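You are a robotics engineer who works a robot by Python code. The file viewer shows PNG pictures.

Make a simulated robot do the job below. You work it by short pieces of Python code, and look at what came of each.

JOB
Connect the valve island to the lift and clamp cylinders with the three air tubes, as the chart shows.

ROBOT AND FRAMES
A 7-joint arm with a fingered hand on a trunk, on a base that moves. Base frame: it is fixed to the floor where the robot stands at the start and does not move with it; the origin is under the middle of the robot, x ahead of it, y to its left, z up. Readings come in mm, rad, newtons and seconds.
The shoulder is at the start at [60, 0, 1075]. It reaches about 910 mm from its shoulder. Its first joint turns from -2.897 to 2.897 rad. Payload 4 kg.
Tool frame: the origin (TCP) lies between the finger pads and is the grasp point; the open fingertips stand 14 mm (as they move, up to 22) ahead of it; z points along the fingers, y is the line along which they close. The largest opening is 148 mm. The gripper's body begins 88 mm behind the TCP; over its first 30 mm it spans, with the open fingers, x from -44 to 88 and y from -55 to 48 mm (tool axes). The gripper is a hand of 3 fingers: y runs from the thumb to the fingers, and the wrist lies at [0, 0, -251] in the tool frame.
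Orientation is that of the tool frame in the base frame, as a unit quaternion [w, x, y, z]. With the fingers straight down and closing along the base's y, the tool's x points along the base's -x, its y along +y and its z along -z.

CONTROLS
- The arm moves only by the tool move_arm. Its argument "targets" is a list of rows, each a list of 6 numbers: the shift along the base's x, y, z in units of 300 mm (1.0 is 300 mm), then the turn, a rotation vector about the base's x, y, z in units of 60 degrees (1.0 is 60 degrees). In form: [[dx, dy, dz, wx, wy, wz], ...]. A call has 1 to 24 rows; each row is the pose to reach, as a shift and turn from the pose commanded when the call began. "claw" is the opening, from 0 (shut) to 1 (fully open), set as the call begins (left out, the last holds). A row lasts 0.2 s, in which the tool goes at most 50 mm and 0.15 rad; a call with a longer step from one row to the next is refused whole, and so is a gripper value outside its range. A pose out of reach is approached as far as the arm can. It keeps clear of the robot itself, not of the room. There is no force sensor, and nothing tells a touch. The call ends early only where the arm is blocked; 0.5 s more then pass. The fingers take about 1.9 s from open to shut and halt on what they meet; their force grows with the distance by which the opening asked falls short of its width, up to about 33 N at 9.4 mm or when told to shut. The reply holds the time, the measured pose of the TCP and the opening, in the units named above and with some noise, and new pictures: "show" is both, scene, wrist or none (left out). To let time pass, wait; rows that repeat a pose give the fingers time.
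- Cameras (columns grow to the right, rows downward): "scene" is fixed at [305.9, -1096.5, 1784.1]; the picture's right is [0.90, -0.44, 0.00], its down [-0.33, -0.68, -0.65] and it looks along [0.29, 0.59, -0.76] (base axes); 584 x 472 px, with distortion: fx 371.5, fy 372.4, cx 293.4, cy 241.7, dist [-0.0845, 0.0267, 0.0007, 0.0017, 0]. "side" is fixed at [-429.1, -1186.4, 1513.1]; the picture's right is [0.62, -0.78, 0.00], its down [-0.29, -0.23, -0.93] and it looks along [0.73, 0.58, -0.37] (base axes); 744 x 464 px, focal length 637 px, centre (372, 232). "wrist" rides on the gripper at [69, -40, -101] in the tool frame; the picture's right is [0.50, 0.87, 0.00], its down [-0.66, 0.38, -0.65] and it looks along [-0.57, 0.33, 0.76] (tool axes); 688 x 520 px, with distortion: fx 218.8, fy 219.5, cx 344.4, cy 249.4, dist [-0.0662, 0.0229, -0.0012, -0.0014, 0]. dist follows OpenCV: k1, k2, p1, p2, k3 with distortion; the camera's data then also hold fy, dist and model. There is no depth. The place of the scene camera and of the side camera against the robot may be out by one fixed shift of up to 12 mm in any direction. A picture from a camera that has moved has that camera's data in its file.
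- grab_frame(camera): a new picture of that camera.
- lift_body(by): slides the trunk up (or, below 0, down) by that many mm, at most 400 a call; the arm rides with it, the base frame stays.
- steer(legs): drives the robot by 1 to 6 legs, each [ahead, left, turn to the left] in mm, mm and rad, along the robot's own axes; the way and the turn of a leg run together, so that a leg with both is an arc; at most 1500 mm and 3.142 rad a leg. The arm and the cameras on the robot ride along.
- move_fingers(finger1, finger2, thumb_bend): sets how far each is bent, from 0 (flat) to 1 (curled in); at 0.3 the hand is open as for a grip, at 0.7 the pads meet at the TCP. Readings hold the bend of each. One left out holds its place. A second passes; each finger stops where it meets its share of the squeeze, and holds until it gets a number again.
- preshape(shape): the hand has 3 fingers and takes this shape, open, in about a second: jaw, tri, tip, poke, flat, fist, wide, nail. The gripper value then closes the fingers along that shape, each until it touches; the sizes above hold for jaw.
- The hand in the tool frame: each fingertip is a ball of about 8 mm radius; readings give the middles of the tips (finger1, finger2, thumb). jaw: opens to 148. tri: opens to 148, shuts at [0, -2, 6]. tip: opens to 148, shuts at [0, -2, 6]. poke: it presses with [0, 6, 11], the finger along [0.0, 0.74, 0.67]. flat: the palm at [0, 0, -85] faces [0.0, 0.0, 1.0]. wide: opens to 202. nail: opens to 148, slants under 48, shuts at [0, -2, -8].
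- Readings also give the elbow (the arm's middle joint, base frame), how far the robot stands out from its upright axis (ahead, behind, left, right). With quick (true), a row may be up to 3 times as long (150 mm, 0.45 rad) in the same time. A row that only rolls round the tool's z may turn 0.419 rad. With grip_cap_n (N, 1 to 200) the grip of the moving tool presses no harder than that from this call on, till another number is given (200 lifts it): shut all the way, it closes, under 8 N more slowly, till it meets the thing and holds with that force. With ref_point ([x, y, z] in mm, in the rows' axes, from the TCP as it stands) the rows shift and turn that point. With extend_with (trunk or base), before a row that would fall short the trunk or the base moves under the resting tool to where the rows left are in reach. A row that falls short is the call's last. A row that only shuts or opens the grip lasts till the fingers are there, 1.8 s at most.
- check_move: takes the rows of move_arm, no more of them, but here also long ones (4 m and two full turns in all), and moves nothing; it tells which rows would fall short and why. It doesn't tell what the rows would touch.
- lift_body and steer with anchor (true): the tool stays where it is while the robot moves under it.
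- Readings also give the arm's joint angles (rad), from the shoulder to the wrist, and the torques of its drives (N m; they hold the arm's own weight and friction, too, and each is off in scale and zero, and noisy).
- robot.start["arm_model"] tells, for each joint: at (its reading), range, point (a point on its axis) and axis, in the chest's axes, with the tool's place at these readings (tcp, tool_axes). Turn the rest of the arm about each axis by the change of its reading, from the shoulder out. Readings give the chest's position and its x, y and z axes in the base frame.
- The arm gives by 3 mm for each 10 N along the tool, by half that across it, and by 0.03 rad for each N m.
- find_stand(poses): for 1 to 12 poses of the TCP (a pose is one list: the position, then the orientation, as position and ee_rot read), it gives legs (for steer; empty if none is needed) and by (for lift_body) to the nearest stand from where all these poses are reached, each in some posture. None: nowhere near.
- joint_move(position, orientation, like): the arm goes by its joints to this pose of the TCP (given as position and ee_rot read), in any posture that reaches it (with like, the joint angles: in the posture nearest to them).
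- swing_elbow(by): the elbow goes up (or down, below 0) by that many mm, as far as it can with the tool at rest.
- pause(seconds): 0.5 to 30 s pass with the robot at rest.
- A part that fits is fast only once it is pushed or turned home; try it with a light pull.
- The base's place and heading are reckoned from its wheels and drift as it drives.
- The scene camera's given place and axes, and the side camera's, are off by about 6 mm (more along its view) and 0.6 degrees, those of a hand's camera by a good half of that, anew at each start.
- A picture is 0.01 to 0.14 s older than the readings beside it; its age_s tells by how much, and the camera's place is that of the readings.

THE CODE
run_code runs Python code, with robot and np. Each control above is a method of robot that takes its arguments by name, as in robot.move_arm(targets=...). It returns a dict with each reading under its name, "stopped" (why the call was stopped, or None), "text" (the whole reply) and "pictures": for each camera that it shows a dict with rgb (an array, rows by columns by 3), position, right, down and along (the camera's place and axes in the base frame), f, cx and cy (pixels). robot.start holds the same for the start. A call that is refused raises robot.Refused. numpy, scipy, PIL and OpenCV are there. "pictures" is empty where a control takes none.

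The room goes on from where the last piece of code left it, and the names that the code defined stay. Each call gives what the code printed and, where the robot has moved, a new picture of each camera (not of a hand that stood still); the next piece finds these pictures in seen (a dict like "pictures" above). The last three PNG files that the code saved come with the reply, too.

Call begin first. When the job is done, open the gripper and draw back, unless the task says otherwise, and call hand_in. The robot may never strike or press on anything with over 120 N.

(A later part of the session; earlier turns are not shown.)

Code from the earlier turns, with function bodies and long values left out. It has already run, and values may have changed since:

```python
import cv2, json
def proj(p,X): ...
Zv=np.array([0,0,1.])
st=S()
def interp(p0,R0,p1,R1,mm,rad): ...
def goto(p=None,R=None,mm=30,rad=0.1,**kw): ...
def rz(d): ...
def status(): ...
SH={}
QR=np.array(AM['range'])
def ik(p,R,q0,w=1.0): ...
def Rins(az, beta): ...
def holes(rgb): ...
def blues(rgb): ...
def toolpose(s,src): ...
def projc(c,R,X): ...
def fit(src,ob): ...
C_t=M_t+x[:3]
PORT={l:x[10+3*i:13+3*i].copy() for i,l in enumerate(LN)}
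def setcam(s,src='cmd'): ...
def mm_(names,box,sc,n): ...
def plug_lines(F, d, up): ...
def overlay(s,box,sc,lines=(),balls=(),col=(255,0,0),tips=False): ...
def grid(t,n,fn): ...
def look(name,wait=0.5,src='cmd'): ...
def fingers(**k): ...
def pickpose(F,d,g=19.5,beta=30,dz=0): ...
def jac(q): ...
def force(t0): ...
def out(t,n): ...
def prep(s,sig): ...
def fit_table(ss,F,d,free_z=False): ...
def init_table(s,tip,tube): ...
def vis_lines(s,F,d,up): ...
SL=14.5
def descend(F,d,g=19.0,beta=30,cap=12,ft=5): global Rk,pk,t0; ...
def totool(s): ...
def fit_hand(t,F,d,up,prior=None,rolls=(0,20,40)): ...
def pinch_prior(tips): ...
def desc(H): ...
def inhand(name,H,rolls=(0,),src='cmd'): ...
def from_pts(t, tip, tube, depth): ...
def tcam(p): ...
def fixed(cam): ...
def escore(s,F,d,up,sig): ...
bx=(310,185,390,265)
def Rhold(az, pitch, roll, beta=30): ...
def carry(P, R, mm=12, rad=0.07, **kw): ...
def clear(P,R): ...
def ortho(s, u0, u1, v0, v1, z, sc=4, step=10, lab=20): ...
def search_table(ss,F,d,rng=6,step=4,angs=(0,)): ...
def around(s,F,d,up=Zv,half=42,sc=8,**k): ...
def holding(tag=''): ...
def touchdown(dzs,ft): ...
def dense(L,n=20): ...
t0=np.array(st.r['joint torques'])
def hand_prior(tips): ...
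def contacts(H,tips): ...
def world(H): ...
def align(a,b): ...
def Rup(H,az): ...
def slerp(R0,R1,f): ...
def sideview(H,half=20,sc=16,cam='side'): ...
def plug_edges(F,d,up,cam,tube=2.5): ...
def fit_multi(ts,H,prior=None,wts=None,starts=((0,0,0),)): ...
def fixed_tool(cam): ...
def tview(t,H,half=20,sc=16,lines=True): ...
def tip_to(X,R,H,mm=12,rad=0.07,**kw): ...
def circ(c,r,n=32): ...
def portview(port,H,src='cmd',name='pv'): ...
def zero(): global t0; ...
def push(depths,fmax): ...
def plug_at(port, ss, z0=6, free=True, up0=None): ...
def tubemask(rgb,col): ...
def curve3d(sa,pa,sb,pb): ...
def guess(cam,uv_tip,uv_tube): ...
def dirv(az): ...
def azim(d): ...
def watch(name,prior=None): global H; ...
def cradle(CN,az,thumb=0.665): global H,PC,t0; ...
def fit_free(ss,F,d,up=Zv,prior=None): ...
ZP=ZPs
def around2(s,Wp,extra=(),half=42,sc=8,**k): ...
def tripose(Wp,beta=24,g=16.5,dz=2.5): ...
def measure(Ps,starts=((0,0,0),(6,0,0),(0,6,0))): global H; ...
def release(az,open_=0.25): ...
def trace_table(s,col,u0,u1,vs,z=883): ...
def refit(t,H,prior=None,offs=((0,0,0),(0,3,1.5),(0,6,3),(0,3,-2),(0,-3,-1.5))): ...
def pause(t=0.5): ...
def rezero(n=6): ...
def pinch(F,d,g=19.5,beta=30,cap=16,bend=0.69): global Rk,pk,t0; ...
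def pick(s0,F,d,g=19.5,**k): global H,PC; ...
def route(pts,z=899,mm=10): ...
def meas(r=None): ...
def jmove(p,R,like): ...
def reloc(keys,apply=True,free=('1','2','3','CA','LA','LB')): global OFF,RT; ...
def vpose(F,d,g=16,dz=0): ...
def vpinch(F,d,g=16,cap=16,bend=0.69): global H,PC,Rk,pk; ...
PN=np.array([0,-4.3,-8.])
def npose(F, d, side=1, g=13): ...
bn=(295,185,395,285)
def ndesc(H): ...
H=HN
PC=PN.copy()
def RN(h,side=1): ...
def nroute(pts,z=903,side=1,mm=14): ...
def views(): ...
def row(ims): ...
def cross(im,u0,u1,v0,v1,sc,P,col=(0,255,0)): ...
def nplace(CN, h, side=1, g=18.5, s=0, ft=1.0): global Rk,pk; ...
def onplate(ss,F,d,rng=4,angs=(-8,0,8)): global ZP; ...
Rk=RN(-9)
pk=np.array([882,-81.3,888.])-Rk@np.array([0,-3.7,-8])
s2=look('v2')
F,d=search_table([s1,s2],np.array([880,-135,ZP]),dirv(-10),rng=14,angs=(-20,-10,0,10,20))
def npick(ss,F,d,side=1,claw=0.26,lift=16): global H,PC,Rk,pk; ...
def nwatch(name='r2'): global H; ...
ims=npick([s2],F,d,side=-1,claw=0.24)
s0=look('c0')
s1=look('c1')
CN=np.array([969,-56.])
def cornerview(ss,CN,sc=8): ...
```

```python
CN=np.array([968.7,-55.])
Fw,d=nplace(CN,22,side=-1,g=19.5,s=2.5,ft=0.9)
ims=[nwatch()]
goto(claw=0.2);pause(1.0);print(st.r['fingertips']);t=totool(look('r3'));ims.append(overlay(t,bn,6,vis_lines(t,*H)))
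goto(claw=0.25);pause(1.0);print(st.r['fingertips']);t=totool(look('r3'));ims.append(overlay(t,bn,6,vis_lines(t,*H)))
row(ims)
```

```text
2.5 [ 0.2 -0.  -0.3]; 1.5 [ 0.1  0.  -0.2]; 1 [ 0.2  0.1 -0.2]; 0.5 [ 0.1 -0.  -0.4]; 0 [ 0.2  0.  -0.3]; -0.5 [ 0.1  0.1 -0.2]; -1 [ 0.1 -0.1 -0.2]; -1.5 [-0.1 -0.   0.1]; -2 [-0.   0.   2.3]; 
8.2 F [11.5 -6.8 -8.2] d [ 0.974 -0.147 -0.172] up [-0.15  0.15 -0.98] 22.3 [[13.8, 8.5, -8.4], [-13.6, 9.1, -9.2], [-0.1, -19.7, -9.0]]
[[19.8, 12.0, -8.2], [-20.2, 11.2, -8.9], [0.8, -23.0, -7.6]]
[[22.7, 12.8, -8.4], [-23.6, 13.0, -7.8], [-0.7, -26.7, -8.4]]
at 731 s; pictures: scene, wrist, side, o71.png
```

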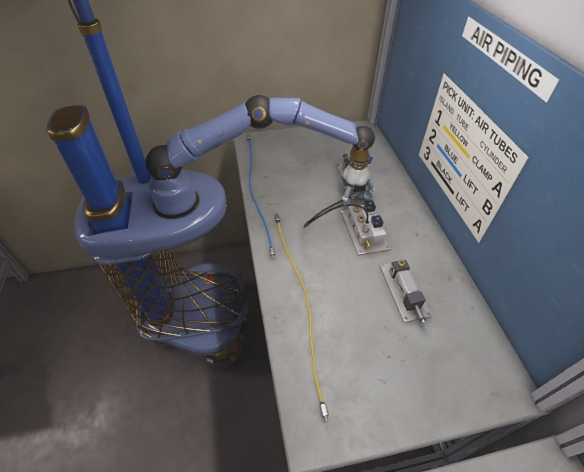

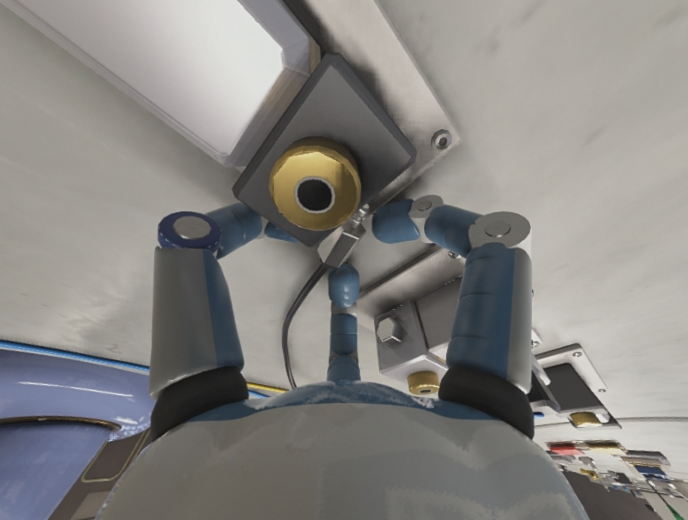

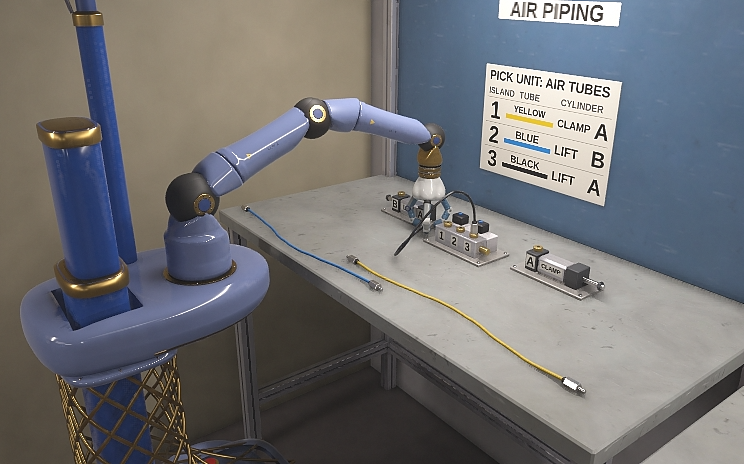

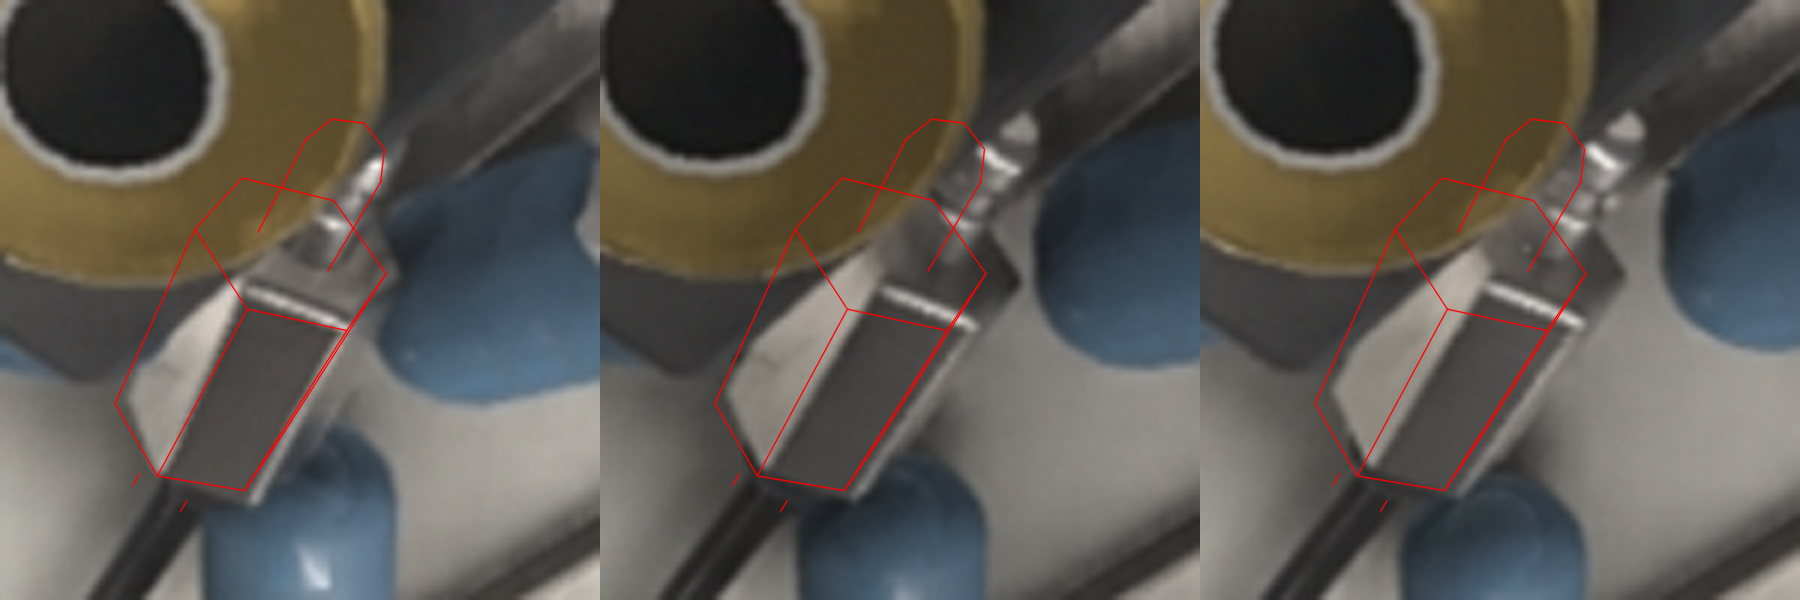

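```python
goto(st.p+[0,0,20],mm=4);s1=look('v1')
goto(st.p+[-22,-10,22],mm=10);s2=look('v2')
goto(st.p+[-25,5,5],mm=10);s3=look('v3')
Wt,Wp=onplate([s2,s3],Fw,dirv(16),rng=4)
row([around(s,*Wp,half=40,sc=7) for s in (s1,s2,s3)]);row(views())
```

```text
score 8.6 [989.9 -46.  895.8] az 20.4
   8.75 F [989.3 -47.1 892. ] d [ 0.946  0.3   -0.121] beta -112.0 side 71.1 tip [1003.   -42.7  890.3]
free [989.3 -47.1 892. ] [ 0.946  0.3   -0.121] [ 0.15 -0.06  0.99] az 17.6
apex behind face 23.0 left of axis -1.0
at 736 s; pictures: scene, wrist, side, o72.png, o73.png
```

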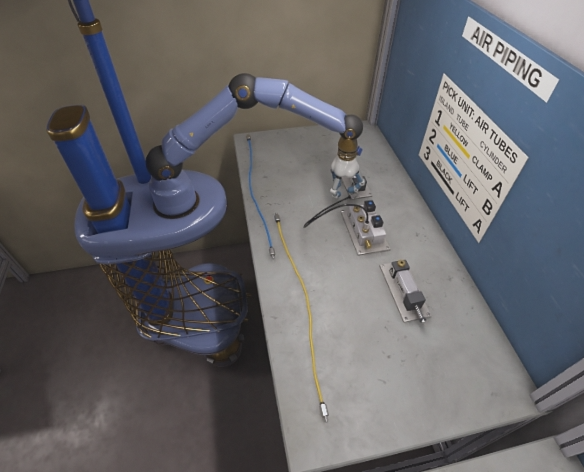

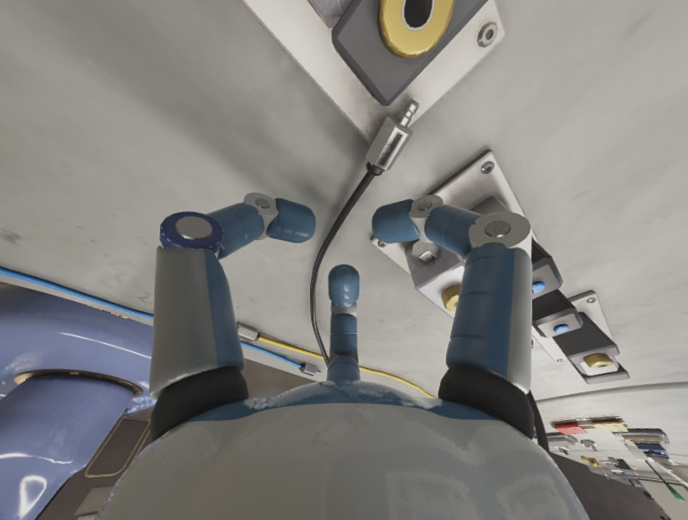

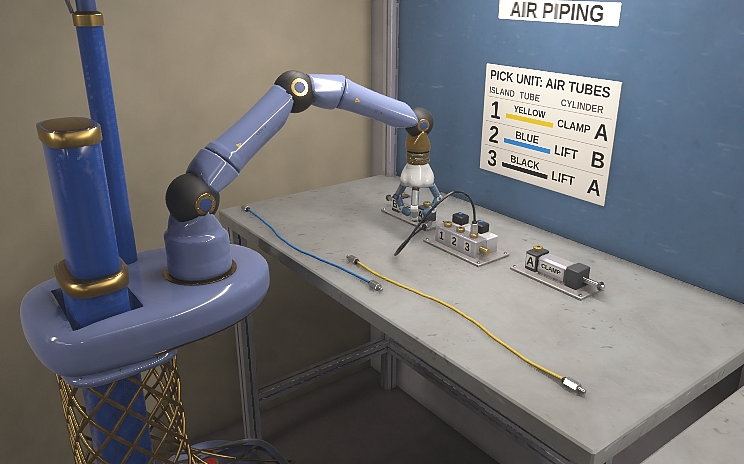

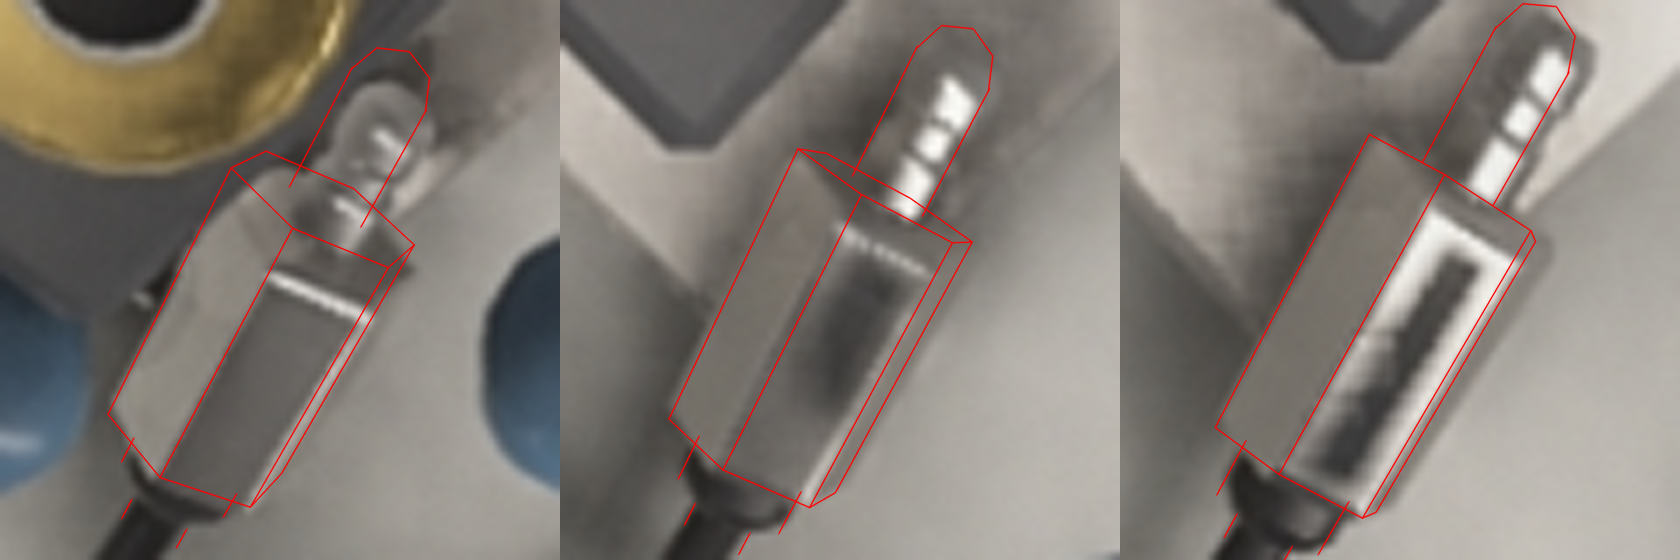

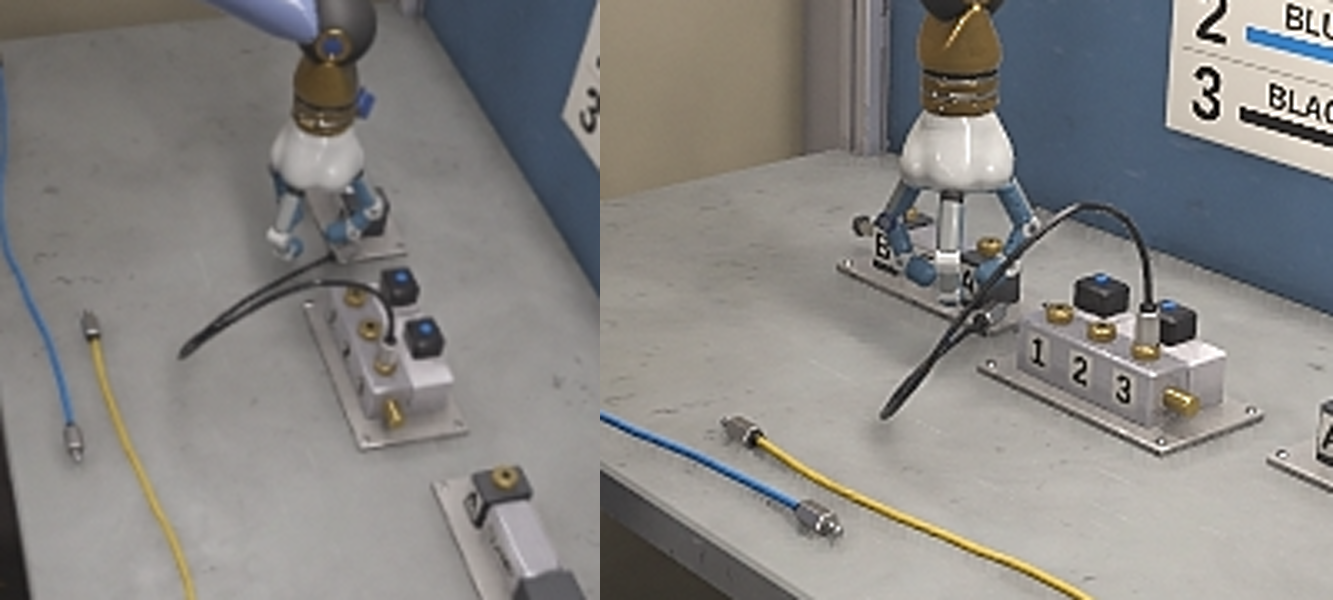

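```python
def onplate(ss,F,d,backs=(0,-3,3),pitches=(0,6),quiet=True):
    import io,contextlib
    c=[]
    for b in backs:
        for pt in pitches:
            dd=d*np.cos(np.radians(pt))+Zv*np.sin(np.radians(pt));F0=np.r_[F[:2],895.8]+d*b+Zv*(18*np.sin(np.radians(pt)))
            with contextlib.redirect_stdout(io.StringIO()): W=fit_free(ss,F0,dd,prior=lambda F,d,up:0.15*((F-d*17)[2]-895.8)**2)
            c.append((sum(escore(s,*W,0.7) for s in ss)/len(ss),W))
    c.sort(key=lambda a:-a[0])
    for sc,W in c[:3]: print(round(sc,2),W[0].round(1),W[1].round(3),W[2].round(2),'az',round(azim(W[1]),1))
    F,d,_=Wp=c[0][1];dh=dirv(azim(d));e=np.r_[CN,F[2]]-F;print('apex behind face',round(-e@dh,1),'left of axis',round(e@np.cross(Zv,dh),1))
    return Wp
Wp=onplate([s1,s2,s3],np.array([986.5,-47,895.8]),dirv(17),backs=(0,-2,2))
row([around(s,*Wp,half=40,sc=7) for s in (s1,s2,s3)])
```

```text
8.79 [989.3 -46.5 896.9] [0.946 0.312 0.087] [-0.06 -0.11  0.99] az 18.2
8.77 [989.4 -46.3 897.2] [0.944 0.316 0.098] [-0.07 -0.11  0.99] az 18.5
8.72 [987.4 -47.2 894.6] [ 0.951  0.303 -0.06 ] [ 0.08 -0.05  1.  ] az 17.7
apex behind face 22.2 left of axis -1.7
at 736 s; pictures: o74.png
```

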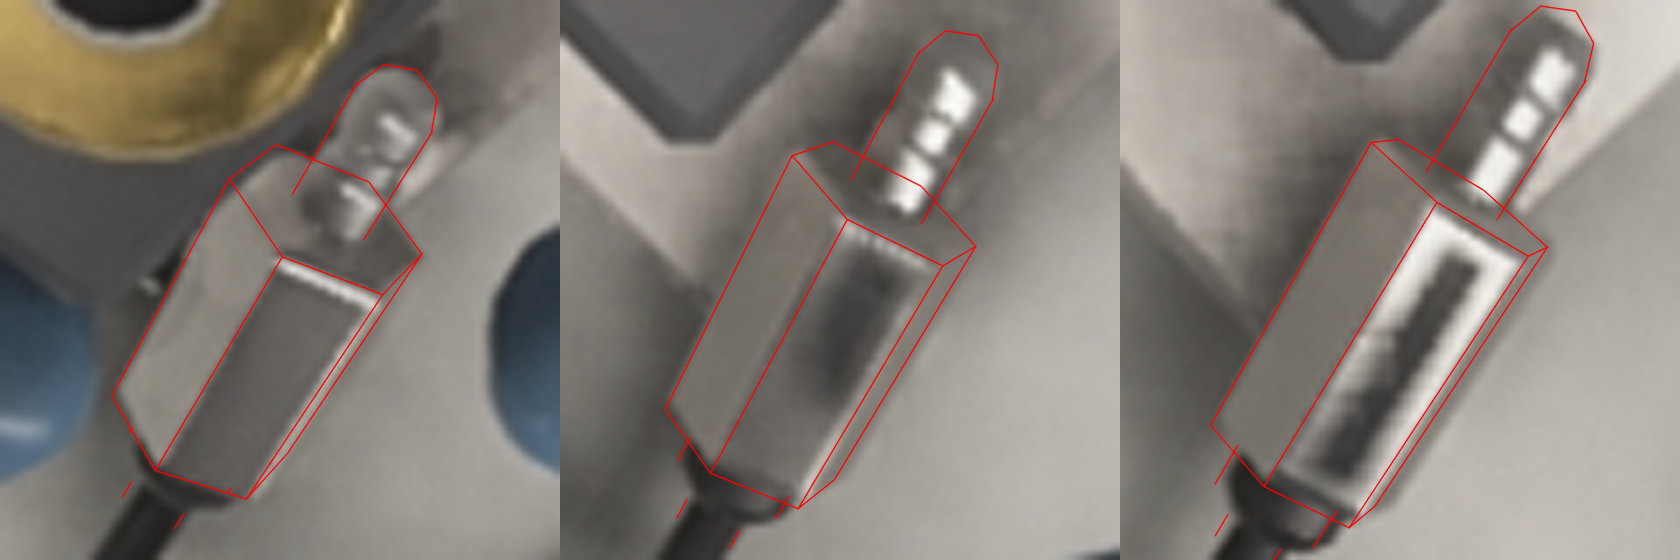

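```python
Wp=(np.array([988.3,-46.9,895.9]),dirv(18),Zv)
goto([880,10,1000],mm=25);st.r=robot.preshape(shape='tri');goto(claw=0.21,grip_cap_n=15);pause(1.0)
t=totool(look('k21'));print(st.r['fingertips'])
def planeview(t,az,off,sc=6):
    # the picture laid on the plane of one finger (r to the right, z down)
    e=dirv(az);n=dirv(az+90);n=n*np.sign(n@C_t)
    rr,zz=np.meshgrid(np.arange(0,90,1/sc),np.arange(-95,20,1/sc));X=rr.ravel()[:,None]*e+zz.ravel()[:,None]*Zv+n*off
    uv=proj(t,X).astype(np.float32);im=cv2.remap(t['rgb'],uv[:,0].reshape(rr.shape),uv[:,1].reshape(rr.shape),cv2.INTER_CUBIC).copy()
    for r in range(0,90,10): cv2.line(im,(r*sc,0),(r*sc,im.shape[0]),(255,255,0),1);cv2.putText(im,str(r),(r*sc+2,12),0,.45,(255,0,0),1)
    for z in range(-90,20,10): y=(z+95)*sc;cv2.line(im,(0,y),(im.shape[1],y),(255,255,0),1);cv2.putText(im,str(z),(2,y-2),0,.45,(255,0,0),1)
    return im
row([planeview(t,30,9),planeview(t,270,9),planeview(t,30,0)])
```

```text
[[19.6, 11.7, 6.0], [-19.8, 12.0, 5.1], [-0.2, -23.3, 6.0]]
at 743 s; pictures: scene, wrist, side, o75.png
```

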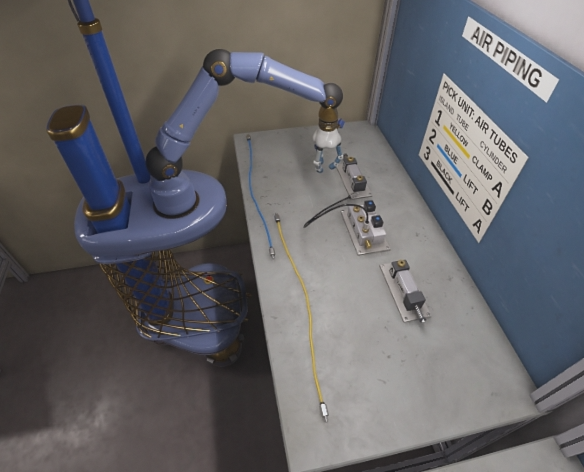

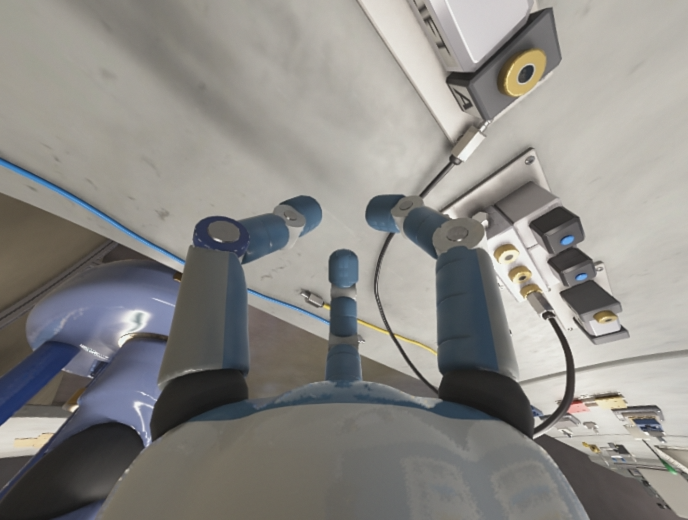

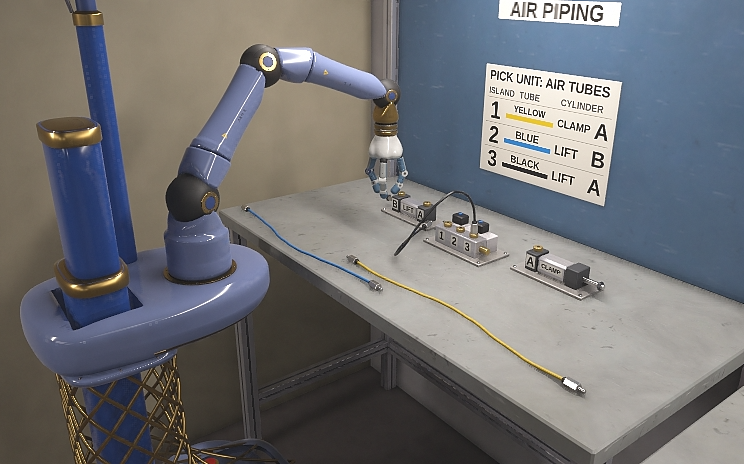

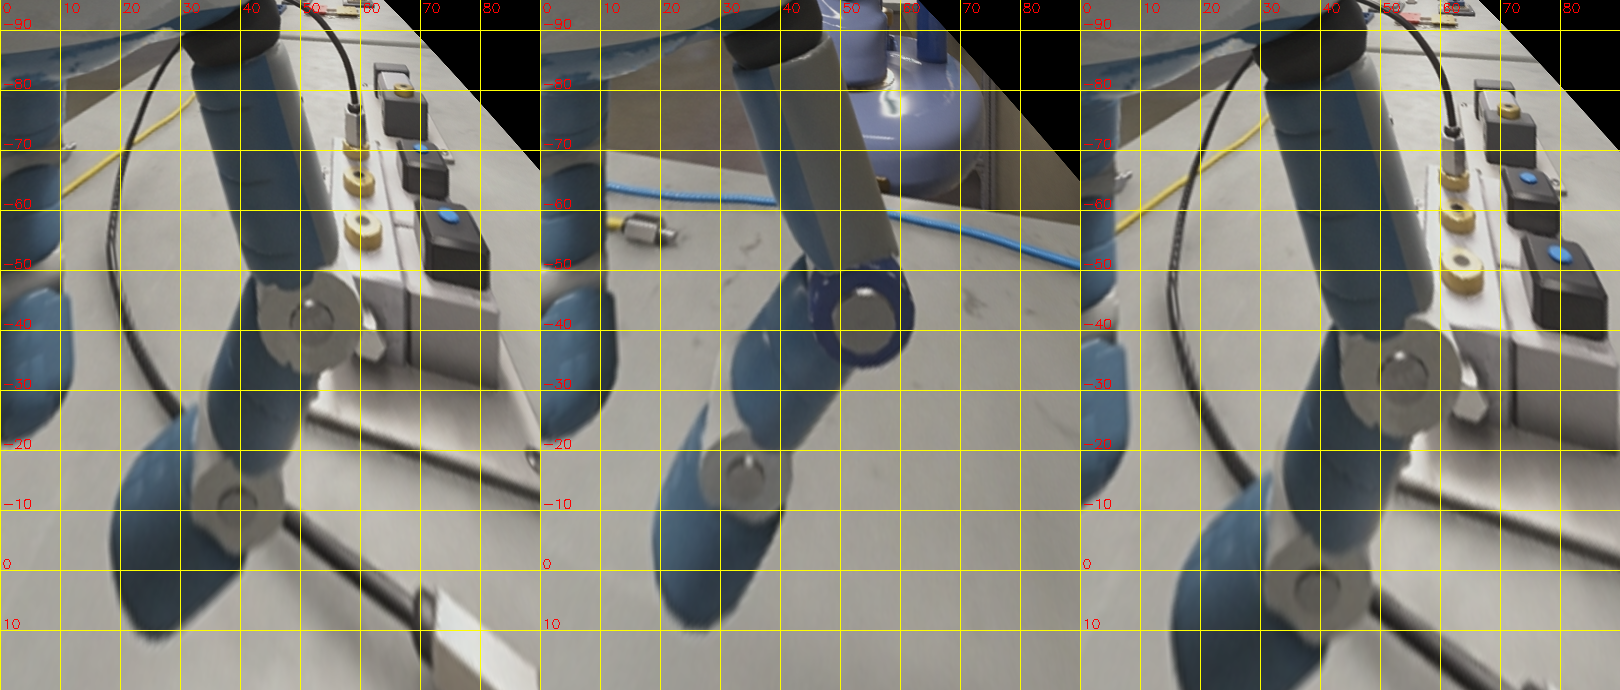

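```python
print(QR.T.round(2))
H3=(np.array([0.2,-2.3,22.6]),np.array([0.0,-0.33,0.944]),np.array([0,-1.,0]))
def ikpath(poses,q,show=3):
    res=[]
    for i,(p,R) in enumerate(poses):
        q,e=ik(p,R,q,0.5);res.append(q)
        if i%show==0 or e>0.5 or i==len(poses)-1: print(i,p.round(0),q.round(2),round(e,1))
    return res
q=np.array(st.r['joint angles'])
Wh=(Wp[0],dirv(21),Zv);pk,Rk=tripose(Wh,beta=28,g=18)
Pv=np.array([900,-50,990.])
way=interp(st.p,st.R,Pv,Rins(21,0),30,0.15)+interp(Pv,Rins(21,0),pk-dirv(21)*40+[0,0,25],Rk,30,0.15)+interp(pk-dirv(21)*40+[0,0,25],Rk,pk,Rk,30,.15)
qs=ikpath(way,q,2)
print('to the port')
for az in (130,150,170):
    Ri=Rup(H3,az);p=PORT['LA']+[0,0,10]-Ri@(H3[0]+H3[1]*SL)
    print(az,'wrist dist',np.linalg.norm(p-251*Ri[:,2]-[358,18,1077]).round(0),ik(p,Ri,q,.5))
```

```text
[[-2.86 -1.47 -2.57  0.03 -2.86 -2.01 -3.  ]
 [ 2.86  2.06  2.57  2.57  2.86  2.01  3.  ]]
0 [882.   4. 999.] [-0.35  0.62 -0.57  1.42  0.35  1.2   1.2 ] 0.0
2 [886.  -8. 997.] [-0.32  0.64 -0.57  1.4   0.35  1.21  1.47] 0.0
4 [890. -20. 995.] [-0.3   0.66 -0.58  1.38  0.36  1.21  1.73] 0.0
6 [894. -32. 993.] [-0.27  0.67 -0.58  1.35  0.37  1.22  2.  ] 0.0
8 [898. -44. 991.] [-0.24  0.69 -0.58  1.33  0.38  1.23  2.27] 0.0
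10 [904. -52. 982.] [-0.23  0.64 -0.58  1.47  0.47  1.06  2.31] 0.0
12 [911. -57. 966.] [-0.19  0.55 -0.57  1.72  0.8   0.76  1.97] 0.0
14 [918. -62. 950.] [-0.12  0.54 -0.54  1.92  1.42  0.66  1.32] 0.0
16 [926. -67. 934.] [-0.04  0.64 -0.52  2.05  1.98  0.89  0.76] 0.0
18 [948. -62. 914.] [-0.02  0.78 -0.5   2.01  2.19  1.06  0.61] 0.0
19 [967. -55. 901.] [-0.05  0.84 -0.5   1.95  2.23  1.04  0.63] 0.0
to the port
130 wrist dist 616.0 (array([-0.33972707,  0.89248642, -0.57899988,  1.01288116,  0.20776481,
        1.10204652,  0.79711607]), np.float64(0.001387349178698074))
150 wrist dist 596.0 (array([-0.33392479,  0.81569253, -0.57173078,  1.15690134,  0.30044977,
        0.96403844,  0.36544657]), np.float64(0.00045739948621288445))
170 wrist dist 585.0 (array([-0.29370762,  0.77782533, -0.56073619,  1.22222395,  0.4415474 ,
        0.91539799, -0.10723806]), np.float64(0.0004827285575430309))
at 743 s; pictures: none, as the robot has not moved
```

```python
goto([890,-30,995],Rins(21,0),mm=20,rad=0.13)
goto(pk-dirv(21)*45+[0,0,32],Rk,mm=15,rad=0.1);status();s4=look('v4')
goto(pk-dirv(21)*18+[0,0,16],Rk,mm=10);s5=look('v5')
Wp=onplate([s3,s4,s5],Wp[0],dirv(18),backs=(0,-2,2))
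row([around(s,*Wp,half=40,sc=7) for s in (s3,s4,s5)]);row(views())
```

```text
t 748.5 p [924.6 -71.1 934.9] err [0.1 0.3 1.7] rot err deg [ 0.06  0.07 -0.14] 
 q [0.113, 0.66, -0.377, 2.084, 2.117, 0.99, 0.559] elbow [ 592.  -26. 1324.] 
 open 31.1 [0.62, 0.62, 0.62] [[19.6, 11.7, 6.0], [-21.1, 12.1, 6.6], [-0.2, -23.3, 6.0]]
9.39 [988.8 -45.8 896.4] [0.933 0.355 0.054] [-0.   -0.15  0.99] az 20.8
9.39 [988.8 -45.8 896.4] [0.933 0.355 0.053] [-0.   -0.15  0.99] az 20.8
9.39 [988.8 -45.8 896.4] [0.933 0.356 0.051] [ 0.   -0.14  0.99] az 20.9
apex behind face 22.1 left of axis -1.4
at 751 s; pictures: scene, wrist, side, o76.png, o77.png
```

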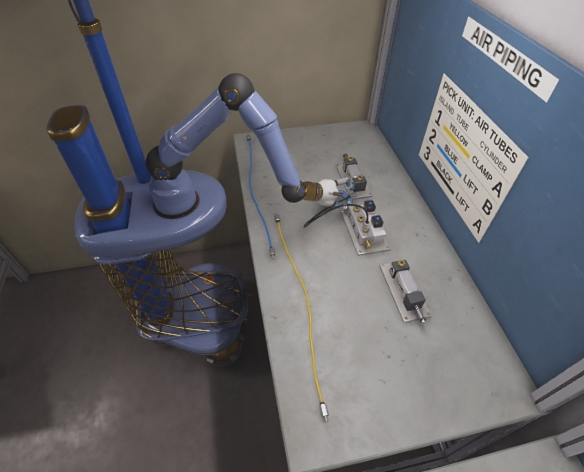

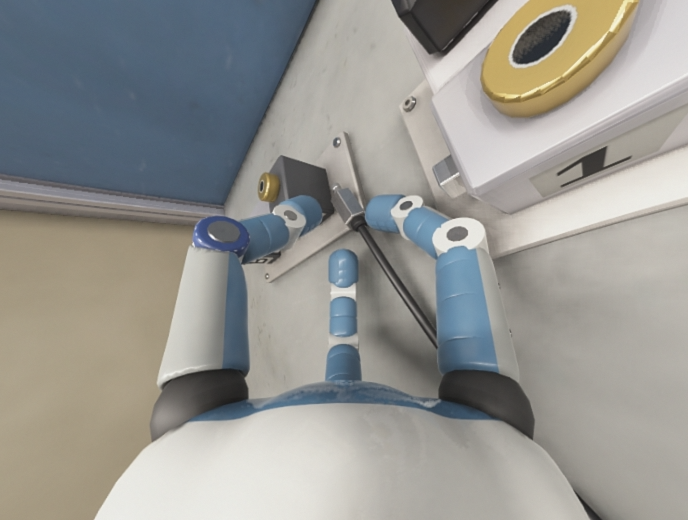

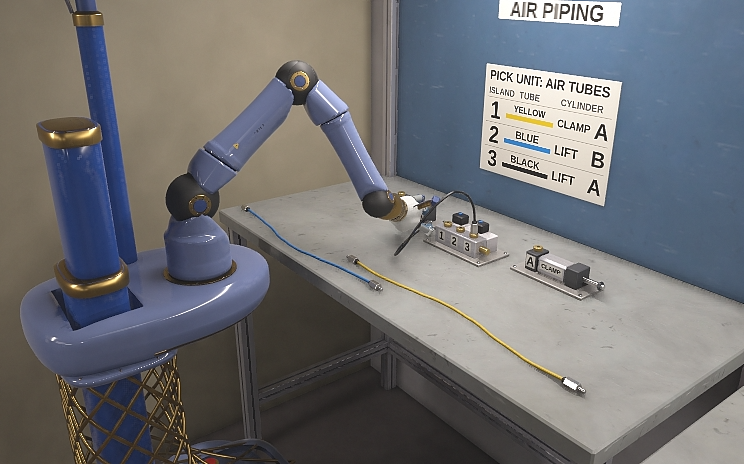

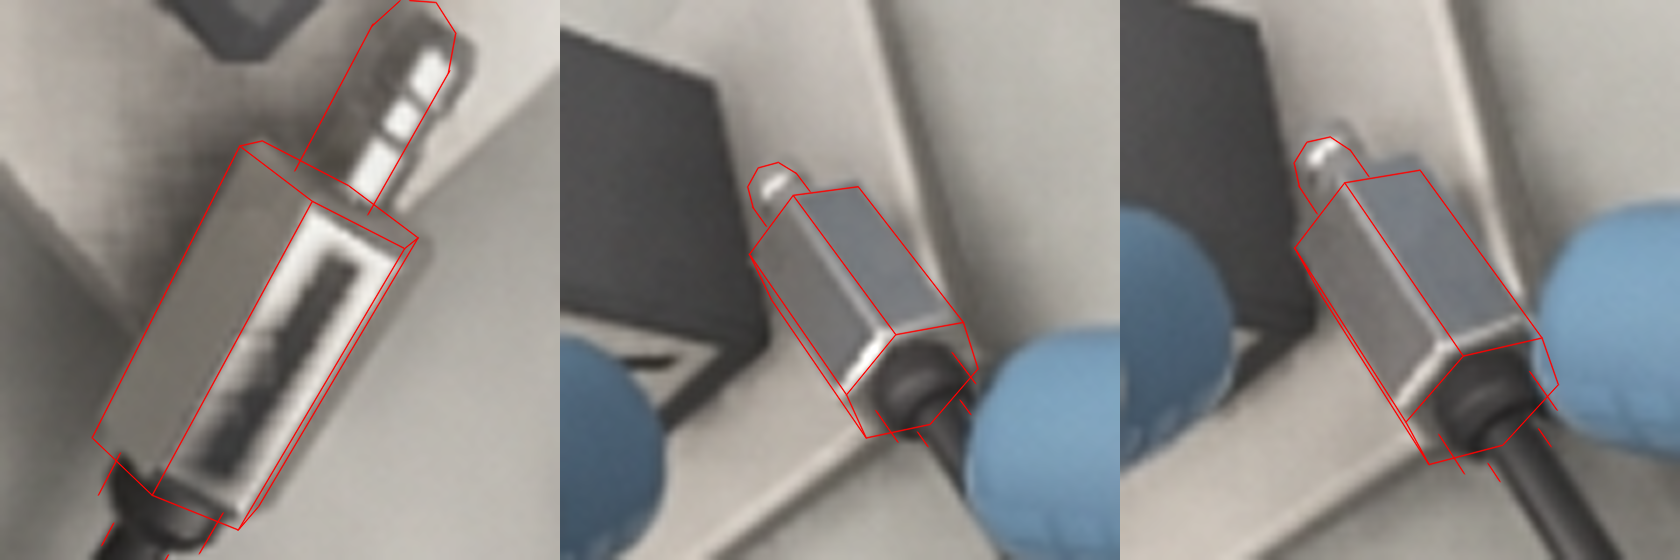

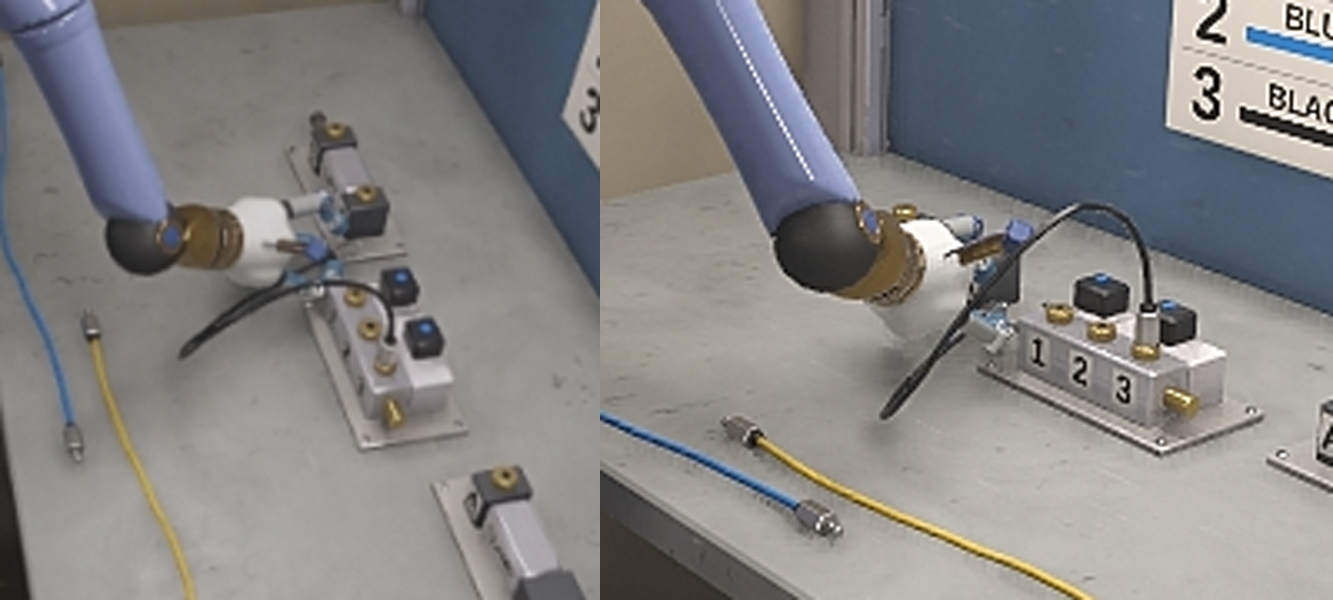

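```python
Wp=onplate([s4,s5],Wp[0],dirv(19),backs=(0,-2,2))
row(cornerview([s4,s5],CN))
h=azim(Wp[1]);Wh=(np.r_[Wp[0][:2],895.9],dirv(h),Zv)
pk,Rk=tripose(Wh,beta=28,g=16,dz=7.5)
goto(pk+[0,0,7],Rk,mm=6,claw=0.17);zero();dz=touchdown([4,3,2,1,0,-.5],0.8)
goto(claw=0.09,grip_cap_n=5);pause(0.8);print(force(t0).round(1),st.r['fingertips'])
t=totool(look('r0'));ims=[overlay(t,bn,6,tips=True)]
goto(st.p-dirv(h)*4,mm=2);pause();print(force(t0).round(1),st.r['fingertips'])
goto(claw=0.21);pause(0.8);s6=look('v6');ims.append(overlay(totool(s6),bn,6,tips=True))
Wq=onplate([s6],Wp[0]-dirv(h)*4,dirv(h),backs=(0,-2,2));ims.append(around(s6,*Wq,half=50,sc=6))
row(ims)
```

```text
9.01 [989.2 -47.2 896.4] [0.944 0.326 0.047] [-0.08  0.1   0.99] az 19.0
8.9 [988.8 -46.1 897.2] [0.925 0.369 0.084] [-0.05 -0.11  0.99] az 21.8
8.81 [992.1 -45.6 896. ] [0.941 0.337 0.035] [-0.07  0.09  0.99] az 19.7
apex behind face 21.9 left of axis -0.7
4 [ 0.  -0.2  0. ]; 3 [ 0.3 -0.2  0.1]; 2 [ 0.6  0.  -0.4]; 1 [ 0.7 -0.1 -0.6]; 0 [ 0.5 -0.1 -0.1]; -0.5 [-0.2 -0.1  1.1]; 
[ 0.4  0.  -0.8] [[15.5, 6.3, 5.7], [-14.4, 5.7, 4.9], [0.6, -13.3, 4.2]]
[ 0.4 -0.  -0.5] [[15.5, 6.3, 5.7], [-14.4, 5.7, 4.9], [0.6, -13.3, 4.2]]
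8.17 [986.2 -50.3 897.3] [0.962 0.264 0.074] [-0.06 -0.05  1.  ] az 15.3
8.17 [986.3 -50.1 897.1] [0.961 0.265 0.074] [-0.06 -0.04  1.  ] az 15.4
8.02 [987.2 -50.7 899.5] [0.955 0.222 0.196] [-0.2  -0.03  0.98] az 13.1
apex behind face 18.1 left of axis 0.0
at 765 s; pictures: scene, wrist, side, o78.png, o79.png
```

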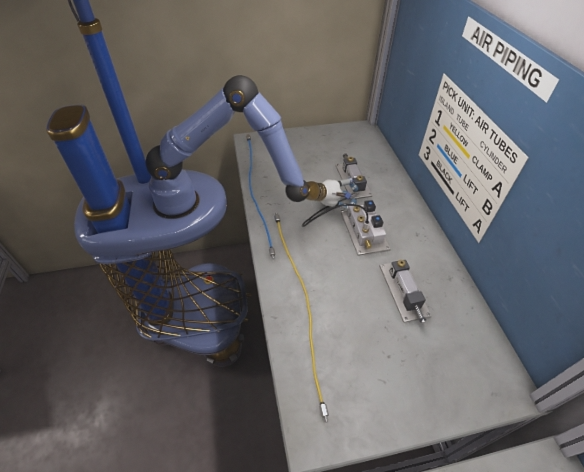

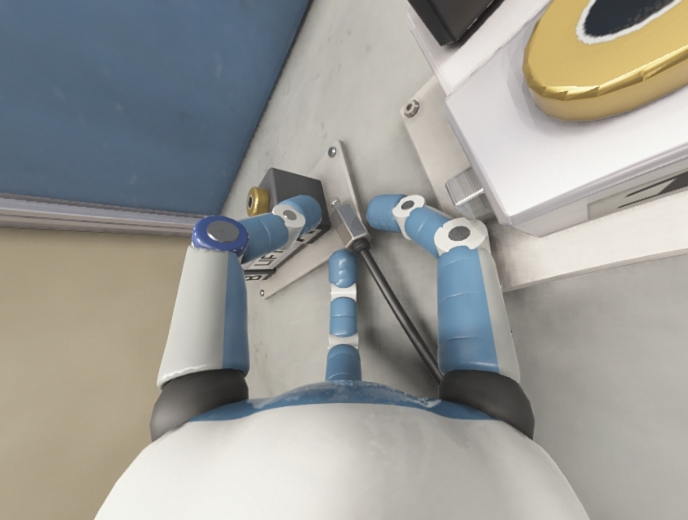

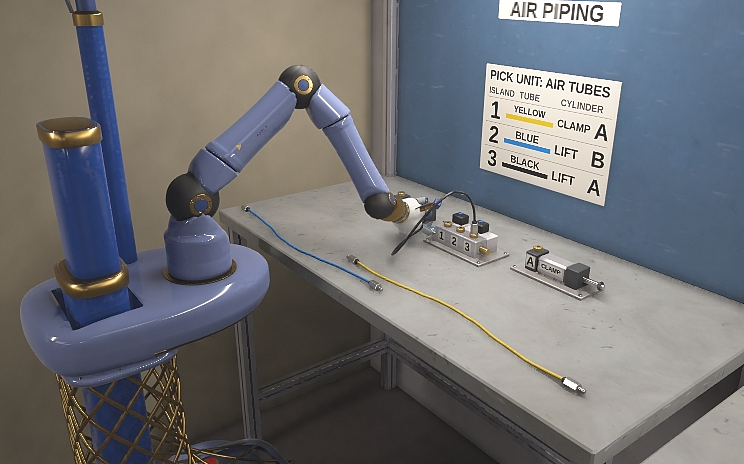

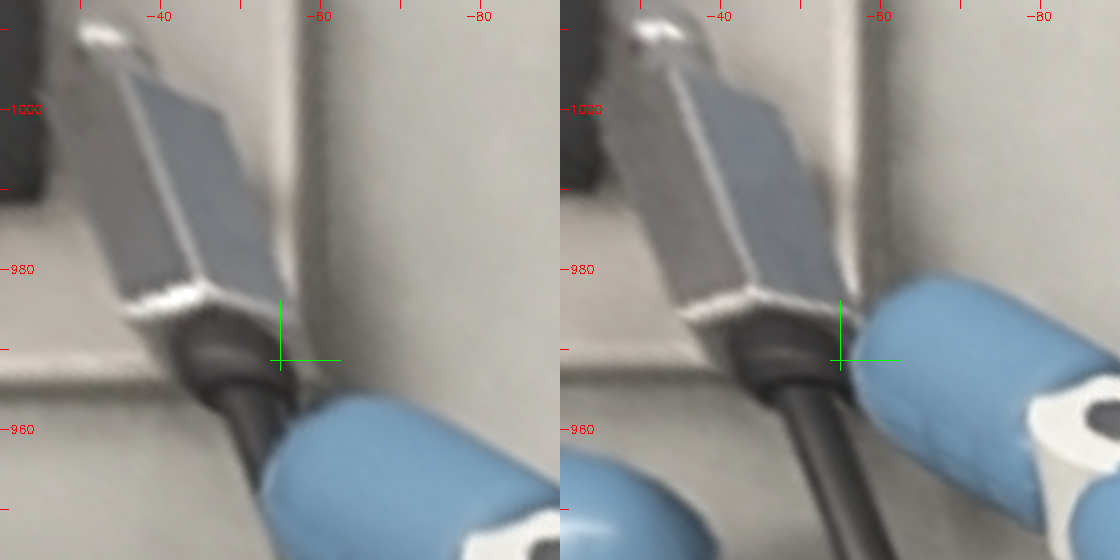

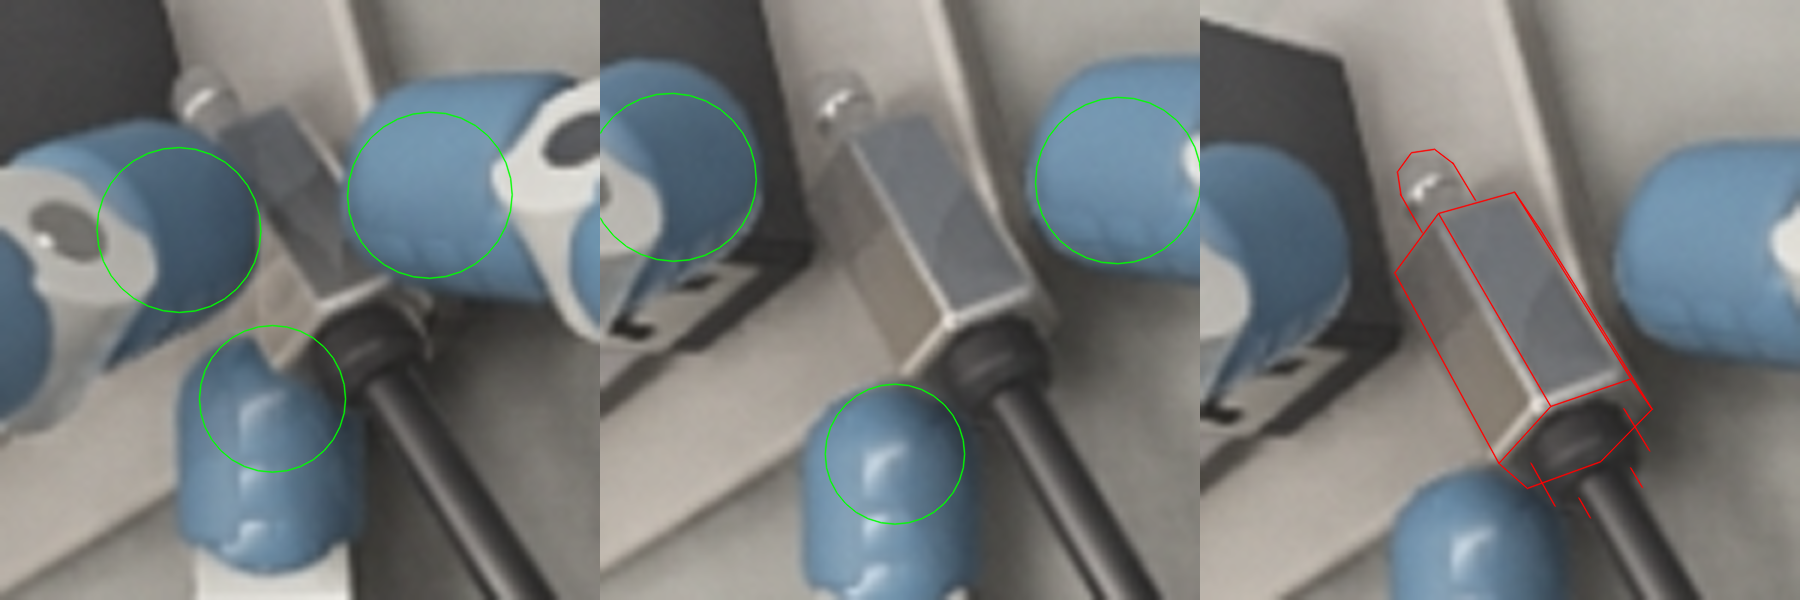

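```python
Wh=(np.array([985.4,-49.6,895.9]),dirv(18.5),Zv)
pk,Rk=tripose(Wh,beta=28,g=17.3);print(pk.round(1),st.p.round(1))
goto(pk+[0,0,6],Rk,mm=3,claw=0.21,grip_cap_n=15);zero();dz=touchdown([5,4,3,2,1,0,-1],1.3)
goto(claw=0.0);pause(1.0);print(force(t0).round(1),st.r['fingertips'])
H=(np.array([0,-2.3,22.6]),np.array([0,-.4,.916]),np.array([0,-1.,0]))
ims=[watch('r4','3')]
goto(st.p+[0,0,6]-dirv(18)*2,mm=3);ims.append(watch('r5','3'))
row(ims+[overlay(totool(SH['r5']),bx,7)])
```

```text
[964.  -56.8 901.2] [965.3 -55.5 905.7]
5 [ 0.2 -0.1 -0.1]; 4 [-0.  -0.2  0.1]; 3 [0.7 0.6 1.3]; 2 [0.9 1.4 3. ]; 
[-0.  -0.1  0.3] [[14.0, 7.4, 5.0], [-13.5, 8.6, 6.6], [0.7, -9.9, 5.3]]
r4 score 6.9 F [ 0.7 -3.7 25. ] d [ 0.041 -0.408  0.912] beta 24.1 side 2.4 tip [ 1.3 -9.6 38.2] [(14.3, -22.2), (13.8, -22.4), (13.7, -15.4)] [[14.0, 7.4, 5.0], [-13.5, 8.6, 6.6], [0.7, -9.9, 5.3]]
r5 score 7.5 F [ 0.8 -4.  25. ] d [ 0.064 -0.412  0.909] beta 24.4 side 3.7 tip [  1.7 -10.   38.2] [(13.6, -21.9), (13.4, -22.8), (13.5, -15.5)] [[12.9, 7.0, 5.0], [-13.5, 8.6, 6.6], [0.7, -9.9, 5.3]]
at 776 s; pictures: scene, wrist, side, o80.png
```

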